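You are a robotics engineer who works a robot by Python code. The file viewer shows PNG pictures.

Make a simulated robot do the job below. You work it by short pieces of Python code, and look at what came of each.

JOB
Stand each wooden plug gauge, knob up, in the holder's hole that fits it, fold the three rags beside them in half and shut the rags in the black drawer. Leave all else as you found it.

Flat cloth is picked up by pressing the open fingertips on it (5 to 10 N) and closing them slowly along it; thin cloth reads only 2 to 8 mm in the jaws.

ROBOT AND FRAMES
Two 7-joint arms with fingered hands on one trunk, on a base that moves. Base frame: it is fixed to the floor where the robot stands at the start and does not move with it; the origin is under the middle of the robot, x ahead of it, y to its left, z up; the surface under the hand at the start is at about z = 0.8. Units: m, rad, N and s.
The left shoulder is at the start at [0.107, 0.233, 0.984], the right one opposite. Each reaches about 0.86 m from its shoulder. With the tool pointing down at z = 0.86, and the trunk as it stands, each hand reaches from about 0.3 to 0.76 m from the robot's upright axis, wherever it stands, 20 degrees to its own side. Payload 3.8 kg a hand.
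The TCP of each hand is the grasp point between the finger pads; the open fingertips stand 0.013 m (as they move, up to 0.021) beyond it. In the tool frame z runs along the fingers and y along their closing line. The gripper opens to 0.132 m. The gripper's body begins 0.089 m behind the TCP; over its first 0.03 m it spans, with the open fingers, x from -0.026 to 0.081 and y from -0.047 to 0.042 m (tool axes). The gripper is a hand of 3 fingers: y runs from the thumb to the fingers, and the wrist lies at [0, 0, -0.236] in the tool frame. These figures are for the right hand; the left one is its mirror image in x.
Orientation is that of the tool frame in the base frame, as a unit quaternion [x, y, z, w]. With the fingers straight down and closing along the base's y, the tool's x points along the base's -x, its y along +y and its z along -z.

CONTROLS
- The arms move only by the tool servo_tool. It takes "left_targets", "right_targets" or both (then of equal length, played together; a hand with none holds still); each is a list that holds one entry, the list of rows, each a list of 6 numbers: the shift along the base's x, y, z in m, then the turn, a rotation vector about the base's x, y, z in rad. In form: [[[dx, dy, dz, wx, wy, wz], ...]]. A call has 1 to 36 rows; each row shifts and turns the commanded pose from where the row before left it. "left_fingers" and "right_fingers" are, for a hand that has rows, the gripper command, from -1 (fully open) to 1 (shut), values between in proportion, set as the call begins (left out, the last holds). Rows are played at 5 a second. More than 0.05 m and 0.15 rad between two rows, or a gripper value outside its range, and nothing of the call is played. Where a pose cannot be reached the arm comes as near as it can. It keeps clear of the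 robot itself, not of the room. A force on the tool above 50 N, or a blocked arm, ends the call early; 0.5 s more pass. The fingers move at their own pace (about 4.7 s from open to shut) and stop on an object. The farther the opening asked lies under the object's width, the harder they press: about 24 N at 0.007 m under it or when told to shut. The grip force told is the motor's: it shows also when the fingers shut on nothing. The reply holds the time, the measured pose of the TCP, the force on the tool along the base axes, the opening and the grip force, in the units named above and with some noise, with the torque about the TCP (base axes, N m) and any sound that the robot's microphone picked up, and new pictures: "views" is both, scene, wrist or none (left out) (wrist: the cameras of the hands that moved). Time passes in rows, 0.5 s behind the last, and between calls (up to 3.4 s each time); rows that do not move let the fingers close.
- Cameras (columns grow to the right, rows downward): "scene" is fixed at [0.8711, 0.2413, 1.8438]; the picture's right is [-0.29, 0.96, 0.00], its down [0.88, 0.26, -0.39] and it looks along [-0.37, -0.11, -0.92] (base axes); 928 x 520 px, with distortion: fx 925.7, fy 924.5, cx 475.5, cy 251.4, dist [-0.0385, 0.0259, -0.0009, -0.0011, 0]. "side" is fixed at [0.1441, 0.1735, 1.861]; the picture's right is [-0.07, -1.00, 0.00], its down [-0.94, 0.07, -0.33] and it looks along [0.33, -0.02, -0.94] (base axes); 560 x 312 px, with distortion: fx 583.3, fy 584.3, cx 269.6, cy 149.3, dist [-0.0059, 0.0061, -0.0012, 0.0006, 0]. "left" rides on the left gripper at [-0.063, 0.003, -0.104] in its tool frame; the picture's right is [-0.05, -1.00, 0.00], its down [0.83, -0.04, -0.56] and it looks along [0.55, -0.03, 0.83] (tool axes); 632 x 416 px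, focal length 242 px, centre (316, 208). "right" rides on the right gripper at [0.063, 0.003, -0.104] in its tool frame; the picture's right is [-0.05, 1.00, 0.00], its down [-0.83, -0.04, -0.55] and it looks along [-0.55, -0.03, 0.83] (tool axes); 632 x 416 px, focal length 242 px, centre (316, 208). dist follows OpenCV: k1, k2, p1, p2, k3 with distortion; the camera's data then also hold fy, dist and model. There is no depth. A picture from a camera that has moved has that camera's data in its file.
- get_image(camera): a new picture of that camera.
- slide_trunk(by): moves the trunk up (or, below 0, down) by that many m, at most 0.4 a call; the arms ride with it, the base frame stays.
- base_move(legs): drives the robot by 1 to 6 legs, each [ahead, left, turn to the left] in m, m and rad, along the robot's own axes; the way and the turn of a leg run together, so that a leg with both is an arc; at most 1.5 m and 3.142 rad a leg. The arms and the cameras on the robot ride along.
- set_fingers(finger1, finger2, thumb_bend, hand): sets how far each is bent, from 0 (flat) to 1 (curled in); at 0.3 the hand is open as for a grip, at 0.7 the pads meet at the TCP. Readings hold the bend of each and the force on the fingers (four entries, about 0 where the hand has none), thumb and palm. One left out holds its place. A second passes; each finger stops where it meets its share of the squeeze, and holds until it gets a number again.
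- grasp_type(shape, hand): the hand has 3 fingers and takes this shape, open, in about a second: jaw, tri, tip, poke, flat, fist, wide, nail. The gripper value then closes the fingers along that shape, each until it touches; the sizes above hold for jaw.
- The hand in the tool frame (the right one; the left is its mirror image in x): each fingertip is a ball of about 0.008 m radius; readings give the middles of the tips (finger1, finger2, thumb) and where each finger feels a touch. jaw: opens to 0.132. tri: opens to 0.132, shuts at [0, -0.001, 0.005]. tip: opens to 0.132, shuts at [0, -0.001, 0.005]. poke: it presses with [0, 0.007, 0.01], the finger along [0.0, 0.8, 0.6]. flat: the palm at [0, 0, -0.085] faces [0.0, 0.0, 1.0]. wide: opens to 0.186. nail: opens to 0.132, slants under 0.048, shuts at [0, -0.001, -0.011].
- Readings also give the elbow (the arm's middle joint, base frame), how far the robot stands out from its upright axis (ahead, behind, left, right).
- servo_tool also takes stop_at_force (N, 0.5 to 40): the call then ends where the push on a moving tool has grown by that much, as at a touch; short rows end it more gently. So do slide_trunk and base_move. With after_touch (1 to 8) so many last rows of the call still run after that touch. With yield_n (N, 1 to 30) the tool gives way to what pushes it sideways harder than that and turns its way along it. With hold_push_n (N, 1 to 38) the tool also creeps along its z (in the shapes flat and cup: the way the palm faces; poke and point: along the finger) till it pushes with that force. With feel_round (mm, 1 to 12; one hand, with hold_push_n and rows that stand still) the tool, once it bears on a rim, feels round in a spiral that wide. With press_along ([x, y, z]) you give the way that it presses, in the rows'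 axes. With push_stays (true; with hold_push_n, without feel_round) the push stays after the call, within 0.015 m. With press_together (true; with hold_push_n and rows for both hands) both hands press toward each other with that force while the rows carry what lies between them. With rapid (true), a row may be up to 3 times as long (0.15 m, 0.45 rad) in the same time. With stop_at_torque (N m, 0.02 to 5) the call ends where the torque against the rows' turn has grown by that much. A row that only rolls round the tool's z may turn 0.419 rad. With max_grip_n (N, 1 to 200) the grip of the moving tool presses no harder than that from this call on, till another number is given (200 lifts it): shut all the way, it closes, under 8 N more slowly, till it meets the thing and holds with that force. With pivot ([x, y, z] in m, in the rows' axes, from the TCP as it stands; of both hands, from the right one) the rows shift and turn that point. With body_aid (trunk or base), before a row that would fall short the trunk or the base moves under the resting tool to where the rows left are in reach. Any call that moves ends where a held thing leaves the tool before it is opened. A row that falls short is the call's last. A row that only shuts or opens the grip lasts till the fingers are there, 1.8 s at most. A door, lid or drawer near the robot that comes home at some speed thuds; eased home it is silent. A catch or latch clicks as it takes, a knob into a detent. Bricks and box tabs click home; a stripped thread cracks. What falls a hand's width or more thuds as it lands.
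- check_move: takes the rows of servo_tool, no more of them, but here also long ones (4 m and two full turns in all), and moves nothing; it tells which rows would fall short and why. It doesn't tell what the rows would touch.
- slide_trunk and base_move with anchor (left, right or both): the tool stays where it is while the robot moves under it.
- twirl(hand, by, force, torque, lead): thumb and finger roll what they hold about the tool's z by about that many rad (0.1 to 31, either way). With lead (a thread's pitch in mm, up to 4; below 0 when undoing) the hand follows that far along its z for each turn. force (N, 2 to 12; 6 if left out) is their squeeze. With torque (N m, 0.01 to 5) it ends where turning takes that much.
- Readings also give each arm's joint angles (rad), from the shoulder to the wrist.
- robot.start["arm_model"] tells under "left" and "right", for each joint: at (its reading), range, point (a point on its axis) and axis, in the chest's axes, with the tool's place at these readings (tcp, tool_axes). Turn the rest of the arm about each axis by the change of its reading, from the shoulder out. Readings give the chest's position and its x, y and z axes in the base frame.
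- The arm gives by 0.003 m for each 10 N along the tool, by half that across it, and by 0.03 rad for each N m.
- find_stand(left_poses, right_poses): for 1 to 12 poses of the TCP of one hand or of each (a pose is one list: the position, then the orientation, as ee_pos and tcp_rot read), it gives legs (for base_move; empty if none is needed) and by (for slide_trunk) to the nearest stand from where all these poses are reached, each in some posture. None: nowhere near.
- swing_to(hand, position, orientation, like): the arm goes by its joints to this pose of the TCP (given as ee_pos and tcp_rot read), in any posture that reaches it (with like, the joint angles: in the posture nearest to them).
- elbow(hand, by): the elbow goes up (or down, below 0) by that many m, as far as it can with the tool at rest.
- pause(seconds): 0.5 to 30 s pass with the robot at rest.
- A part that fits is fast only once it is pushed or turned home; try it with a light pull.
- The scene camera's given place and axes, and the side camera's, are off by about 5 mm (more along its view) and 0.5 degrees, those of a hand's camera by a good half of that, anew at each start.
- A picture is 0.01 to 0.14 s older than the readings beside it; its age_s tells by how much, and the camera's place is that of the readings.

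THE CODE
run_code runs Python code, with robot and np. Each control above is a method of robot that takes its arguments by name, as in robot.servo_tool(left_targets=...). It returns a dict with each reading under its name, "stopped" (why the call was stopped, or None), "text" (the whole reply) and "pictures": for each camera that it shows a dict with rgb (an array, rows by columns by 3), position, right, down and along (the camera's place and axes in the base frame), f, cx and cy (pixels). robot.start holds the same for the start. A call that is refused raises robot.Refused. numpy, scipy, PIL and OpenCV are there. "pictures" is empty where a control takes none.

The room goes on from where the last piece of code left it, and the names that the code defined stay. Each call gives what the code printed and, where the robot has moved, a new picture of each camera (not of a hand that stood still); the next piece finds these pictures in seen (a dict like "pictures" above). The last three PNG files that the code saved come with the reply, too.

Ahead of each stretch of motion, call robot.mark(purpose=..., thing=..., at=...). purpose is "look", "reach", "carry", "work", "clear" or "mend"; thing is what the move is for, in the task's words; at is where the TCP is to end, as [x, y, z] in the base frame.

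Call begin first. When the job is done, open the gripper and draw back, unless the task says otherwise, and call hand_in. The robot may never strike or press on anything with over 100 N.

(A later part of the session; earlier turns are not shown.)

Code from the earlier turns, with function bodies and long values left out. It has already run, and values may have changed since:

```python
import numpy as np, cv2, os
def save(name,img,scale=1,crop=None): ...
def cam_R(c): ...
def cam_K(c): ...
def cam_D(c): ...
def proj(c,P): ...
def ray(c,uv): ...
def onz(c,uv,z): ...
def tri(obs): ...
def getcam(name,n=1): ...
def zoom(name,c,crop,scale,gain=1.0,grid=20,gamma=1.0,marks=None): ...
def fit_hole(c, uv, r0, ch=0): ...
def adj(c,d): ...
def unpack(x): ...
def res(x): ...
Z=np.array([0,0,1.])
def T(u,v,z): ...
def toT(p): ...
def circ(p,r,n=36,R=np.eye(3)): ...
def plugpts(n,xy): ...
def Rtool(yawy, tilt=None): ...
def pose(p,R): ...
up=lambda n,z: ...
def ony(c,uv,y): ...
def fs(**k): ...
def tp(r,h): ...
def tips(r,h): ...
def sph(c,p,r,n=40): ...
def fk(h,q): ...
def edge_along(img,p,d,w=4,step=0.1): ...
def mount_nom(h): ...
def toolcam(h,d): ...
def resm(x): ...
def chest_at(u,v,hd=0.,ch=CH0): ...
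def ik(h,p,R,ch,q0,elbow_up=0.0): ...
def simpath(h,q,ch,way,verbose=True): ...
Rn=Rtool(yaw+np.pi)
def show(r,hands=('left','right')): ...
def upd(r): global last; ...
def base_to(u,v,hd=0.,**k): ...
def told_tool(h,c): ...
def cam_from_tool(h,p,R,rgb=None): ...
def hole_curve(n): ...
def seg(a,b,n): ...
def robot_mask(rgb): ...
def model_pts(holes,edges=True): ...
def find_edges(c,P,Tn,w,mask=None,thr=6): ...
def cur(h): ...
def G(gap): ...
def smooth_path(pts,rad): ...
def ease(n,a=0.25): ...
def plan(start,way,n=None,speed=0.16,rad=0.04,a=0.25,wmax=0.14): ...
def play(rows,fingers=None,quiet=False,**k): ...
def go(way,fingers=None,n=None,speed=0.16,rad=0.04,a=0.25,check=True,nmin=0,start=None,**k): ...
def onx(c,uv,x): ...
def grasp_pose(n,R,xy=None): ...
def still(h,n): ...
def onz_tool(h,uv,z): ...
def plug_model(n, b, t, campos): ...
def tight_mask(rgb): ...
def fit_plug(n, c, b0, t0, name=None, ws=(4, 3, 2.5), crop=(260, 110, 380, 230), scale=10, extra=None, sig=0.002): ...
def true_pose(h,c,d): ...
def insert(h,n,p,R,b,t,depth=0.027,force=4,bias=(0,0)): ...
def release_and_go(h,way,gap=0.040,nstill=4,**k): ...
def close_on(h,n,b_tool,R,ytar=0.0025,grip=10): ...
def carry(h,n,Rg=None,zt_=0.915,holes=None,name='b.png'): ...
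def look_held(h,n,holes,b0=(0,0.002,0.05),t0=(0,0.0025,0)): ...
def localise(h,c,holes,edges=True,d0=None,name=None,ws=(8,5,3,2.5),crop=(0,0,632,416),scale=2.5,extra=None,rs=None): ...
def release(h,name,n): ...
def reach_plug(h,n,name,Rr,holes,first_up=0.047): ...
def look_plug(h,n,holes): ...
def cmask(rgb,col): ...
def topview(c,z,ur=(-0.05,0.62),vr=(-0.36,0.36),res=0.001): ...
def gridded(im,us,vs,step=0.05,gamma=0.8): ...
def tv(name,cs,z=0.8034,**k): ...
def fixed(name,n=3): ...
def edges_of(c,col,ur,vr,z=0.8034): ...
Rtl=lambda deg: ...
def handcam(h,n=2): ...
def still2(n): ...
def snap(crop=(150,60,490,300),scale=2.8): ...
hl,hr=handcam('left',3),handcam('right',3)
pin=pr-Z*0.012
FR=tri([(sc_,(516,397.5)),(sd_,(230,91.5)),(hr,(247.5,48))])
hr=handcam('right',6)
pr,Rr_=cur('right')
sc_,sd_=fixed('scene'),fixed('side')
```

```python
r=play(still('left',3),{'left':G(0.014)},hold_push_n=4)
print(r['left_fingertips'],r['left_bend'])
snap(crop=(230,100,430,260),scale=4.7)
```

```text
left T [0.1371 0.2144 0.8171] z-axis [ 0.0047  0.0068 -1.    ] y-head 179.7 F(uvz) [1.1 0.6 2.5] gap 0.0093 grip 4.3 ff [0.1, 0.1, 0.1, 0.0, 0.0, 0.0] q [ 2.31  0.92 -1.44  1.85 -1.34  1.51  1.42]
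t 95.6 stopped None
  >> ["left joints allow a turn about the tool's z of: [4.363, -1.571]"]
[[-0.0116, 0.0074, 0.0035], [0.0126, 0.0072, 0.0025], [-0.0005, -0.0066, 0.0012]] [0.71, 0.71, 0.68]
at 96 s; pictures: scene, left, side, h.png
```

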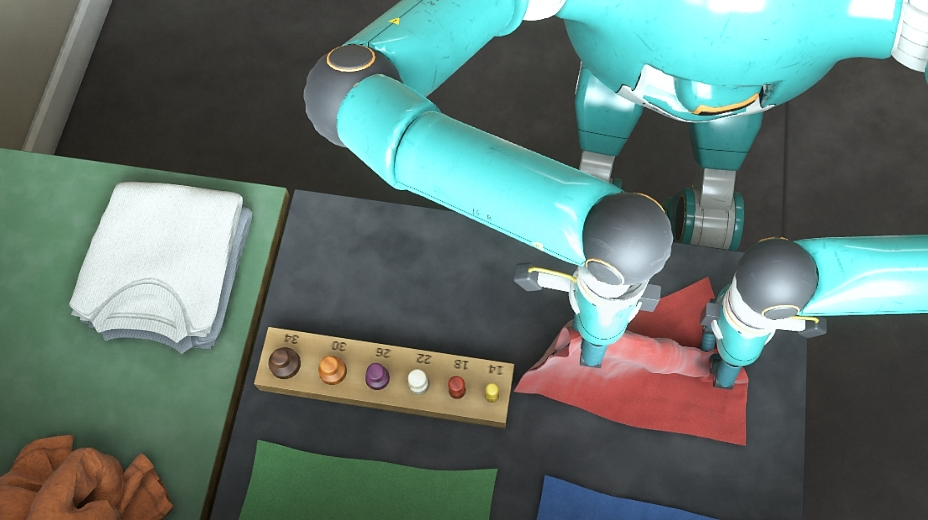

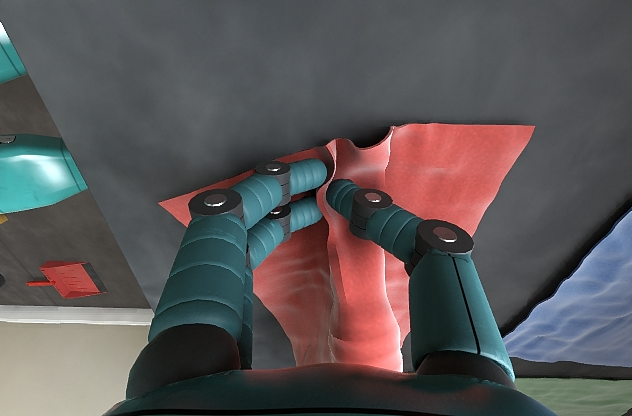

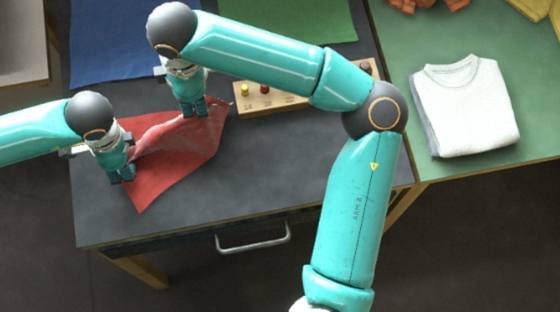

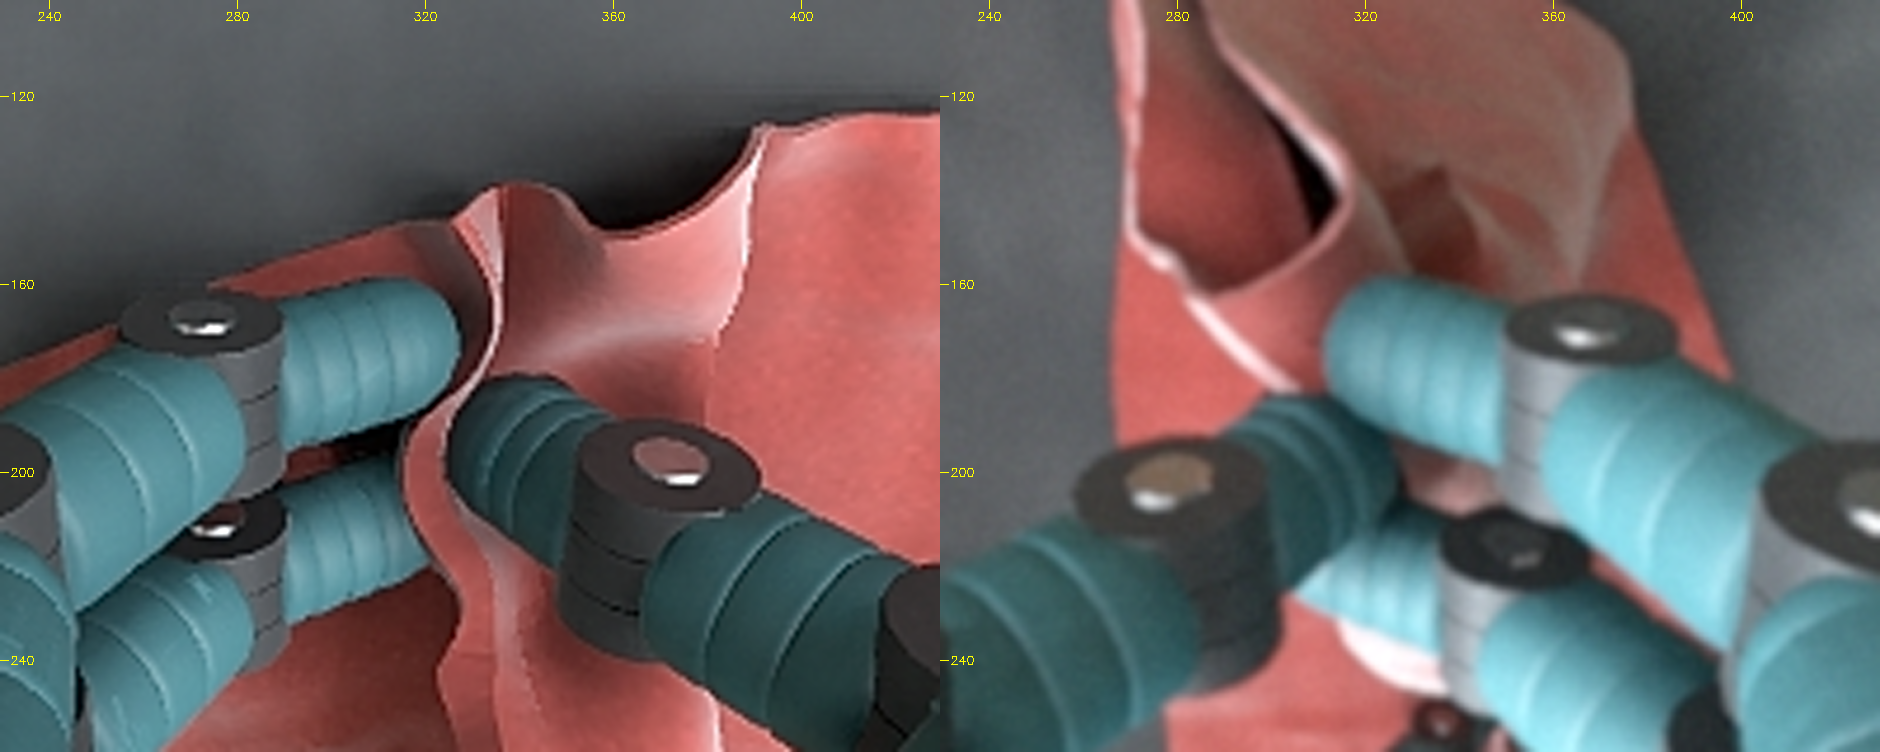

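```python
r=play(still('left',2),{'left':1.0},max_grip_n=14)
print(r['left_fingertips'],r['left_bend'])
robot.mark(purpose='work',thing='red rag',at=T(0.185,0.262,0.965).tolist())
r=go({'left':[(T(0.145,0.235,0.88),Rn),(T(0.185,0.262,0.962),Rn)],'right':[(T(0.185,0.056,0.965),Rr_)]},speed=0.10,check=False)
print(r['left_fingertips'],r['left_bend'])
snap(crop=(120,0,520,330),scale=2.4)
sc_,sd_=fixed('scene'),fixed('side')
zoom('a.png',sc_,(500,200,928,500),3.5); zoom('b.png',sd_,(20,60,280,260),5)
```

```text
left T [0.1362 0.2142 0.8177] z-axis [ 0.0019  0.007  -1.    ] y-head 179.7 F(uvz) [-1.1  0.7  4. ] gap 0.0045 grip 13.9 ff [0.0, 0.1, 0.1, 0.0, 0.0, 0.0] q [ 2.31  0.92 -1.44  1.85 -1.34  1.51  1.42]
t 96.8 stopped None
  >> ["left joints allow a turn about the tool's z of: [4.363, -1.571]"]
[[-0.0124, 0.0064, 0.0028], [0.0122, 0.006, 0.0034], [-0.0006, -0.0064, 0.0021]] [0.71, 0.71, 0.69]
left T [0.1858 0.2619 0.9656] z-axis [-0.003  -0.0026 -1.    ] y-head 178.9 F(uvz) [ 0.  -0.6 -0.2] gap 0.0006 grip 13.9 ff [0.0, 0.0, 0.0, 0.1, 0.0, 0.1] q [ 2.48  0.98 -1.32  1.51 -1.18  1.81  1.12]
right T [0.1879 0.0601 0.966 ] z-axis [ 0.01    0.0008 -0.9999] y-head 180.0 F(uvz) [-0.3  0.3 -0.4] gap 0.0 grip 23.5 ff [0.0, 0.0, 0.0, 0.1, 0.1, 0.1] q [ 2.44  1.02 -1.26  1.55  1.92 -1.84 -2.01]
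t 99.4 stopped None
  >> ["left joints allow a turn about the tool's z of: [4.189, -1.92]", "right joints allow a turn about the tool's z of: [5.236, -1.047]"]
[[-0.0119, 0.0051, 0.0039], [0.0123, 0.0046, 0.0037], [0.0006, -0.0058, 0.0021]] [0.71, 0.71, 0.71]
at 100 s; pictures: scene, right, left, side, h.png, a.png, b.png
```

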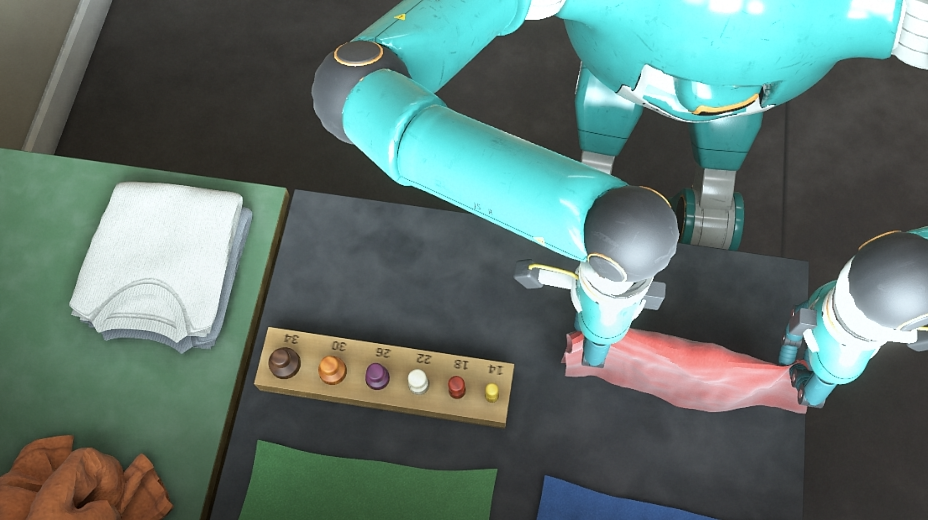

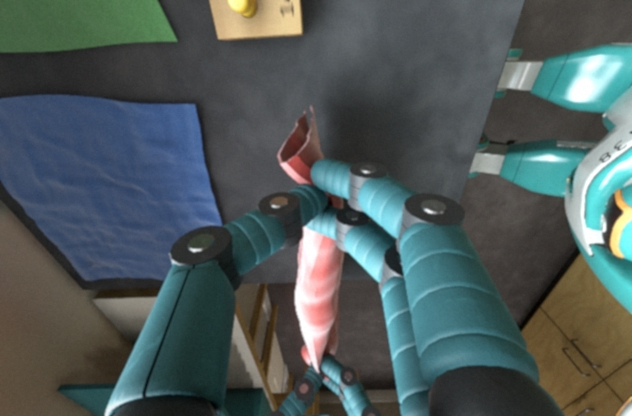

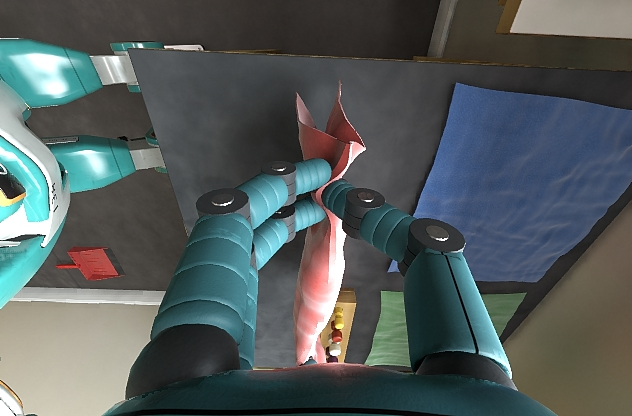

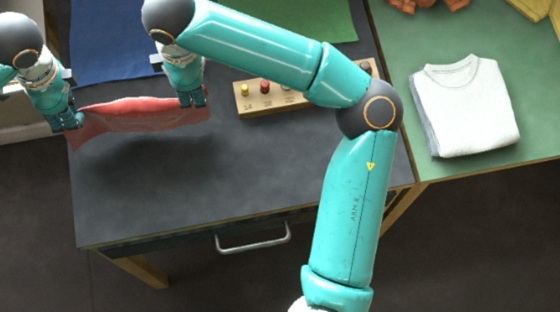

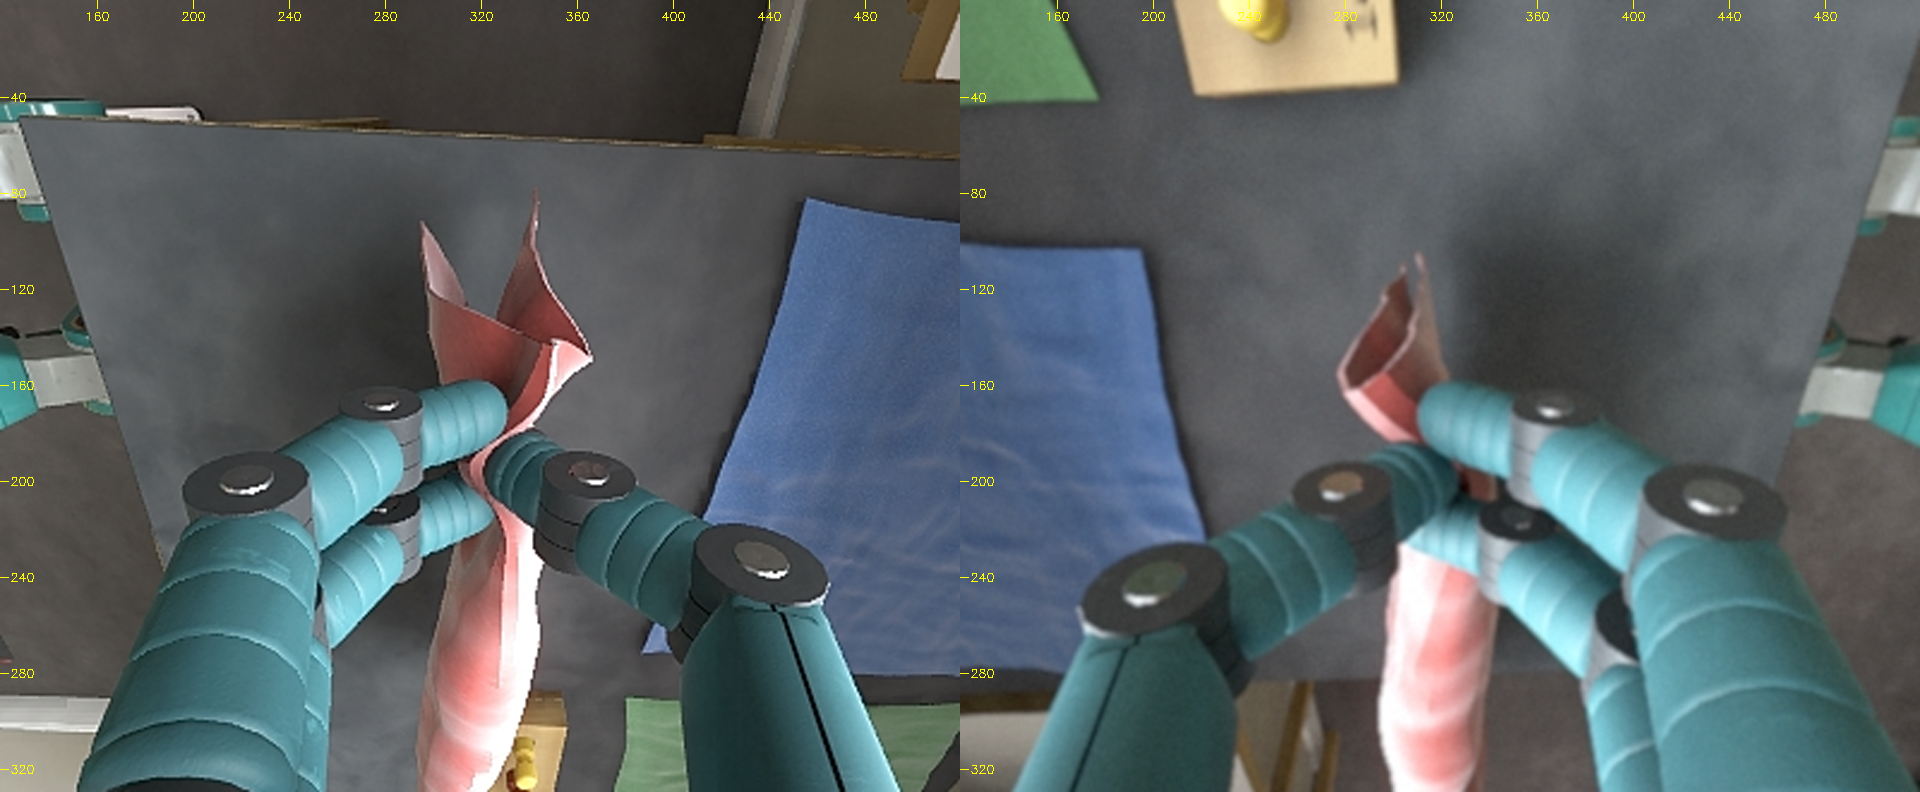

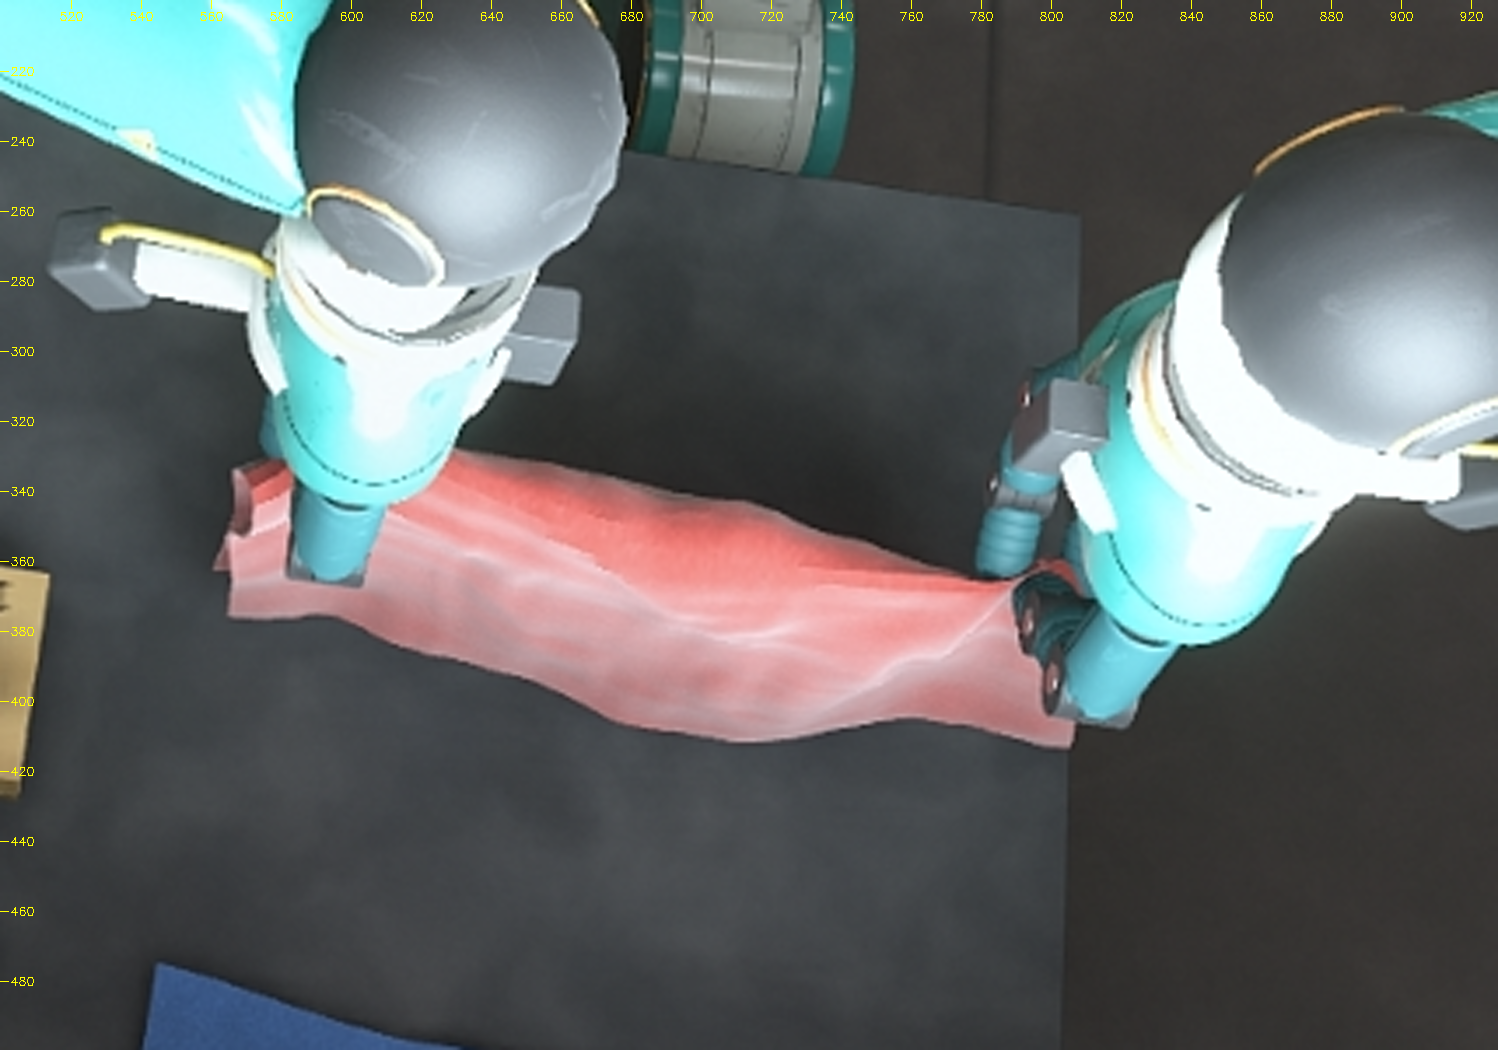

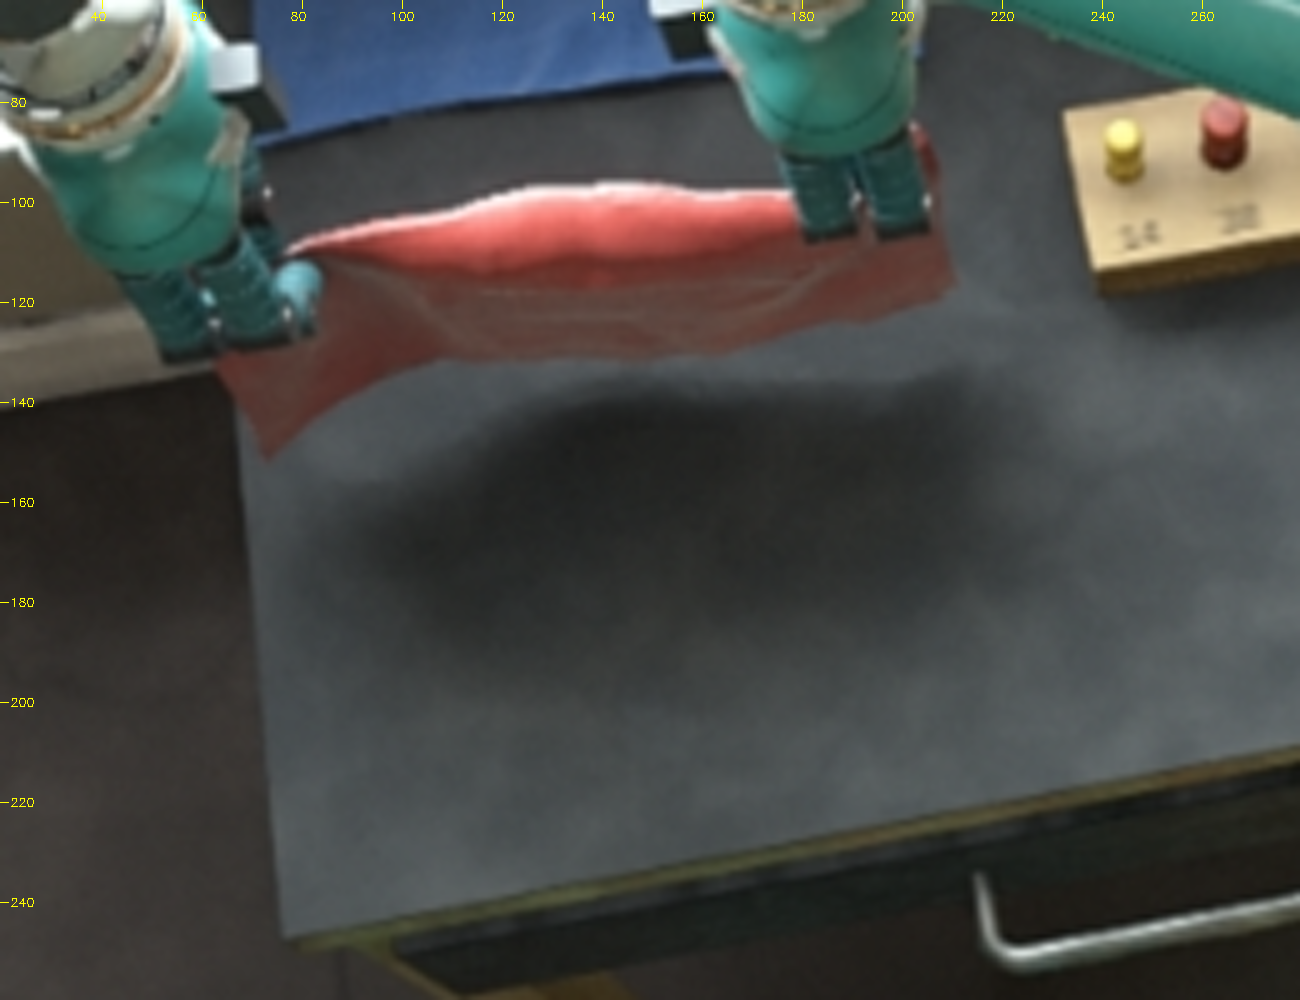

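```python
hl,hr=handcam('left',2),handcam('right',2)
for nm,o in dict(NL=[(sd_,(73,151.5)),(hl,(294.5,91))],FL=[(sc_,(806,413)),(hl,(342,78))],NR=[(sd_,(211,117)),(hr,(311,105)),(sc_,(560.5,362.5))],FR=[(sc_,(564.5,376)),(hr,(304,110))]).items():
    q,e=tri(o); print(nm,toT(q),e)
def both(pts,vl,vr):
    # pts: (u,z,tilt)
    return {'left':[(T(u,vl,z),None if t is None else Rtl(t)) for u,z,t in pts],'right':[(T(u,vr,z),None if t is None else Rtl(t)) for u,z,t in pts]}
way=both([(0.222,0.945,0),(0.165,0.922,None),(0.09,0.872,None),(0.042,0.826,15)],0.262,0.056)
rows=go(way,speed=0.09,rad=0.03,check='only')
```

```text
NL [0.1633 0.2949 0.8532] [array([-0.2,  0.3]), array([0.5, 0.6])]
FL [0.2019 0.3062 0.848 ] [array([-0.4, -0.5]), array([ 0.6, -0.5])]
NR [0.1863 0.035  0.8453] [array([ 0.4, -0.1]), array([0.5, 0.9]), array([0. , 0.3])]
FR [0.1943 0.0425 0.823 ] [array([ 0.1, -0. ]), array([-0. , -0.1])]
check: every row is in reach
left fingertips at the last pose, as now bent (base frame): [[0.397, 0.47, 0.825], [0.4, 0.446, 0.825], [0.408, 0.459, 0.83]]
right fingertips at the last pose, as now bent (base frame): [[0.428, 0.245, 0.82], [0.431, 0.27, 0.824], [0.434, 0.258, 0.825]]
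rows 17
at 100 s; pictures: scene, side
```

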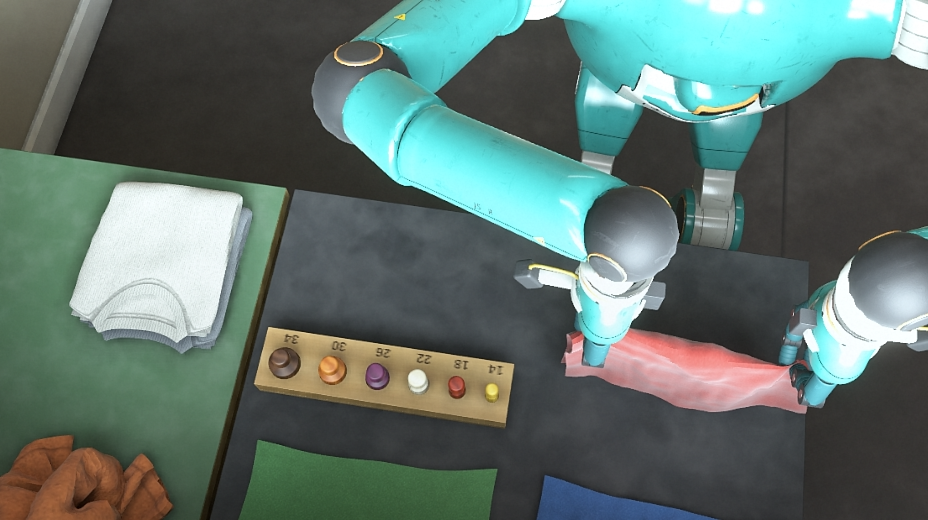

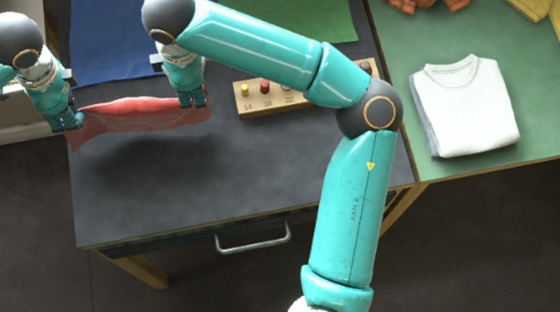

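```python
def side_way(pts,v): return [(T(u,v,z),None if t is None else Rtl(t)) for u,z,t in pts]
way={'left':side_way([(0.225,0.928,0),(0.165,0.902,None),(0.095,0.862,None),(0.05,0.827,15)],0.258),
     'right':side_way([(0.222,0.942,0),(0.16,0.914,None),(0.088,0.868,None),(0.04,0.828,15)],0.052)}
robot.mark(purpose='work',thing='red rag',at=T(0.05,0.258,0.827).tolist())
r=go(way,speed=0.09,rad=0.03,check=False)
snap(crop=(100,30,560,330),scale=2.05)
sc_,sd_=fixed('scene'),fixed('side'); tv('a.png',[sc_,sd_],ur=(-0.05,0.30),vr=(-0.03,0.34),res=0.0005,z=0.806)
```

```text
left T [0.0496 0.2589 0.8317] z-axis [ 0.2572  0.0008 -0.9664] y-head 179.6 F(uvz) [ 0.2 -0.2  0.2] gap 0.0006 grip 14.0 ff [0.0, 0.1, 0.0, 0.1, 0.0, 0.0] q [ 2.38  1.11 -1.4   2.42 -1.51  1.49  1.83]
right T [0.043  0.0558 0.8286] z-axis [ 0.2656  0.0018 -0.9641] y-head -179.7 F(uvz) [0.5 0.3 0. ] gap 0.0 grip 24.1 ff [0.0, 0.0, 0.0, 0.0, 0.0, 0.0] q [ 2.3   1.2  -1.31  2.5   1.62 -1.54 -1.32]
t 103.7 stopped None
  >> ["left joints allow a turn about the tool's z of: [4.712, -1.047]", "right joints allow a turn about the tool's z of: [4.189, -1.571]"]
at 104 s; pictures: scene, right, left, side, h.png, a.png
```

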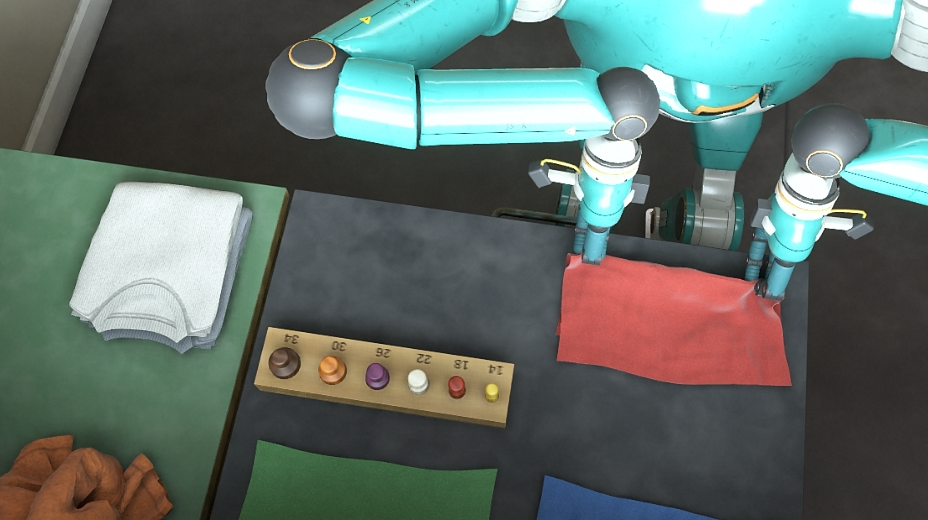

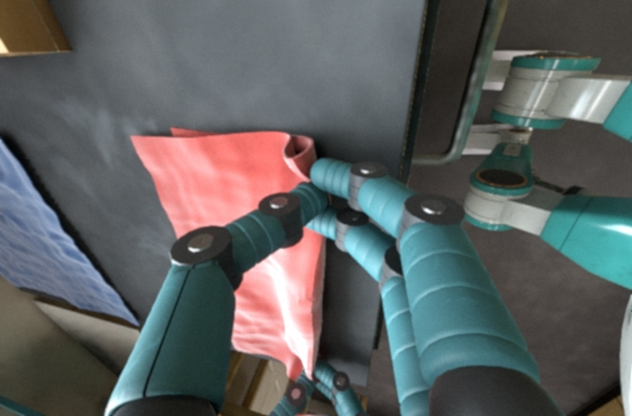

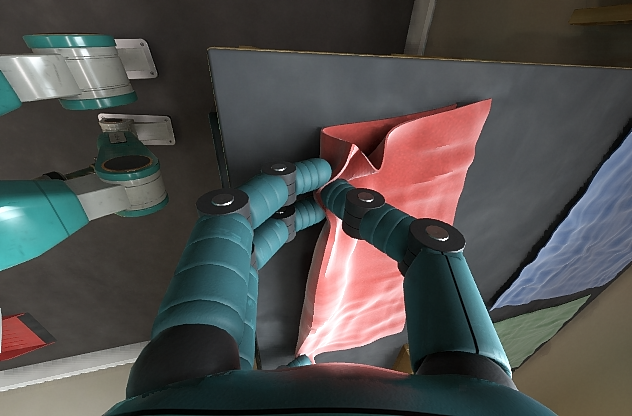

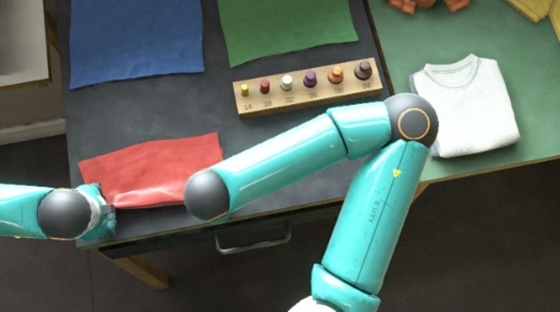

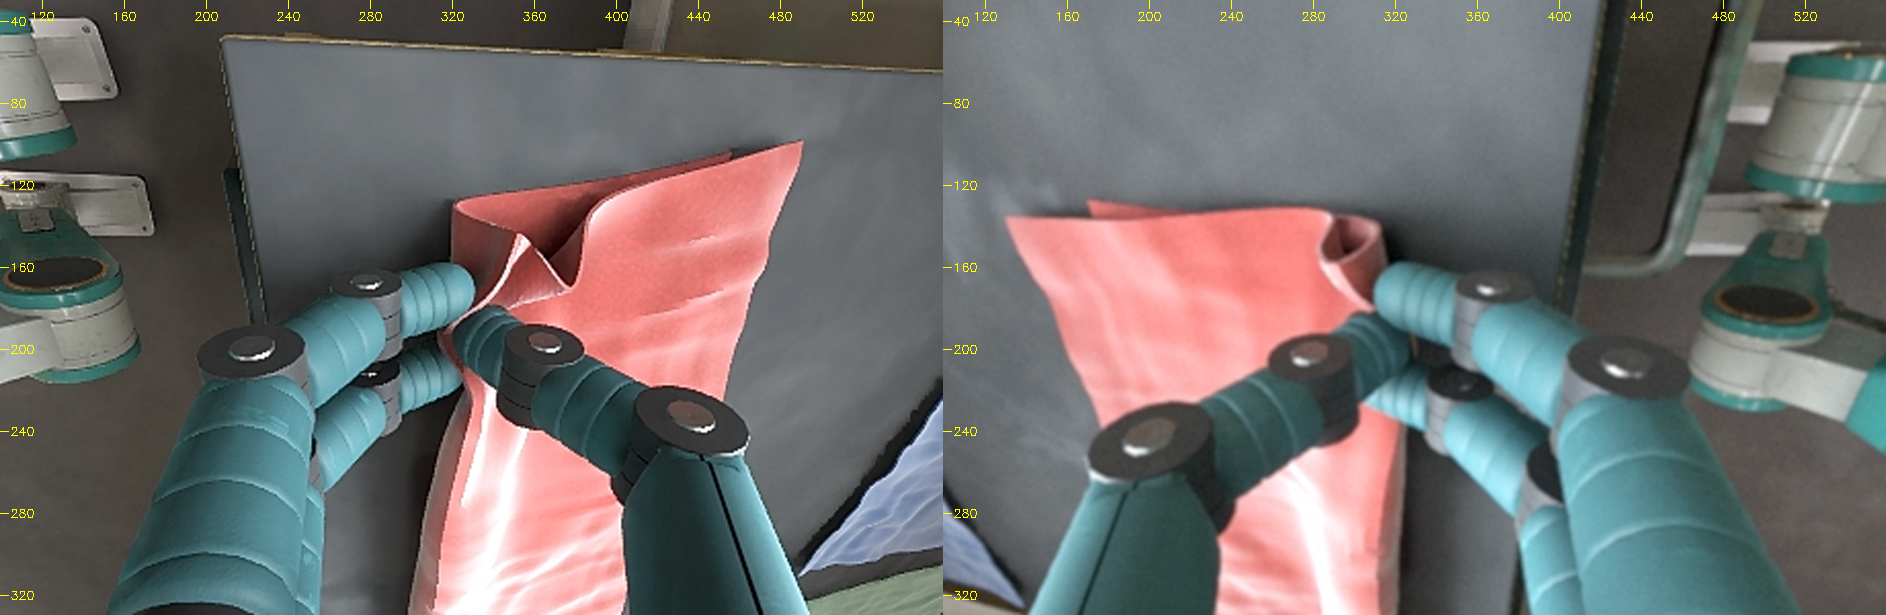

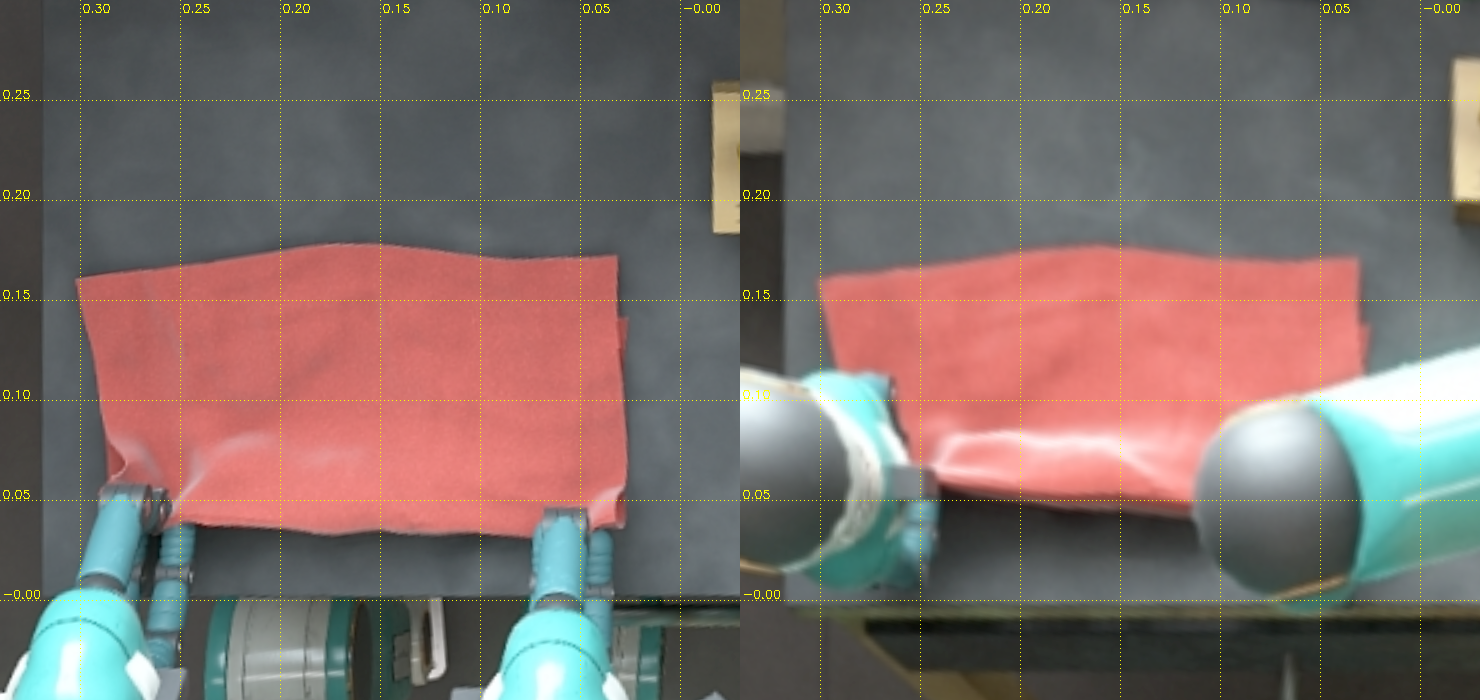

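```python
robot.mark(purpose='clear',thing='red rag',at=T(0.06,0.258,0.89).tolist())
r=play(still2(2),{'left':G(0.046),'right':G(0.046)})
pl,Rl=cur('left'); pr,Rr_=cur('right')
robot.mark(purpose='reach',thing='blue rag',at=T(0.444,0.264,0.815).tolist())
way={'left':[(pl+Z*0.06,None),(T(0.349,0.273,0.875),Rn)],'right':[(pr+Z*0.06,None),(T(0.339,0.057,0.875),Rn)]}
r=go(way,speed=0.19,rad=0.04)
r=base_to(-0.245,0.162); show(r)
hl,hr=handcam('left'),handcam('right')
tv('a.png',[hl,hr],ur=(0.25,0.62),vr=(-0.05,0.35),res=0.0005)
sc_,sd_=fixed('scene'),fixed('side'); tv('b.png',[sc_,sd_],ur=(-0.05,0.30),vr=(-0.03,0.34),res=0.0005,z=0.806)
print(toT(cur('left')[0]),toT(cur('right')[0]))
```

```text
left T [0.0498 0.259  0.8319] z-axis [ 0.2557 -0.0005 -0.9667] y-head 179.6 F(uvz) [ 0.1 -0.   0.1] gap 0.0467 grip 0.1 ff [0.0, 0.0, 0.0, 0.1, 0.0, 0.1] q [ 2.38  1.11 -1.4   2.42 -1.5   1.49  1.83]
right T [0.0431 0.0559 0.8288] z-axis [ 0.2654  0.0019 -0.9641] y-head -179.6 F(uvz) [ 0.5  0.3 -0.1] gap 0.0458 grip 0.0 ff [0.0, 0.0, 0.0, 0.0, 0.0, 0.0] q [ 2.3   1.2  -1.31  2.5   1.62 -1.54 -1.32]
t 105.1 stopped None
  >> ["left joints allow a turn about the tool's z of: [4.712, -1.047]", "right joints allow a turn about the tool's z of: [4.189, -1.571]"]
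check: every row is in reach
left fingertips at the last pose, as now bent (base frame): [[0.673, 0.517, 0.874], [0.676, 0.493, 0.874], [0.737, 0.512, 0.876]]
right fingertips at the last pose, as now bent (base frame): [[0.697, 0.281, 0.869], [0.694, 0.305, 0.87], [0.758, 0.301, 0.872]]
left T [0.3493 0.2738 0.8795] z-axis [ 0.0052 -0.006  -1.    ] y-head 179.2 F(uvz) [ 0.   0.  -0.1] gap 0.0467 grip 0.0 ff [0.1, 0.0, 0.1, 0.0, 0.0, 0.0] q [ 2.37  0.59 -1.44  0.59 -1.38  1.73  0.51]
right T [0.342  0.0613 0.8758] z-axis [ 0.0139 -0.0037 -0.9999] y-head -179.9 F(uvz) [-0.  -0.1 -0.5] gap 0.0458 grip 0.2 ff [0.1, 0.1, 0.0, 0.0, 0.0, 0.0] q [ 2.34  0.67 -1.39  0.75  1.72 -1.72 -2.54]
t 108.0 stopped None
  >> ["left joints allow a turn about the tool's z of: [3.491, -2.443]", "right joints allow a turn about the tool's z of: [5.585, -0.349]"]
base [-0.2499  0.1608] 0.27763445475303083
left T [0.4438 0.2617 0.8789] z-axis [ 0.0054 -0.0032 -1.    ] y-head 179.1 F(uvz) [-0.1 -0.3  0.2] gap 0.0467 grip 0.1 ff [0.0, 0.0, 0.0, 0.0, 0.1, 0.0] q [ 2.37  0.59 -1.44  0.6  -1.38  1.72  0.52]
right T [0.4356 0.0498 0.8756] z-axis [ 0.0154 -0.0024 -0.9999] y-head 180.0 F(uvz) [ 0.3 -0.1 -0.6] gap 0.0458 grip 0.2 ff [0.0, 0.0, 0.1, 0.1, 0.1, 0.0] q [ 2.34  0.67 -1.39  0.76  1.72 -1.72 -2.53]
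t 109.4 stopped None
[0.4435 0.2609 0.8742] [0.4326 0.0458 0.8743]
at 109 s; pictures: scene, right, left, side, a.png, b.png
```

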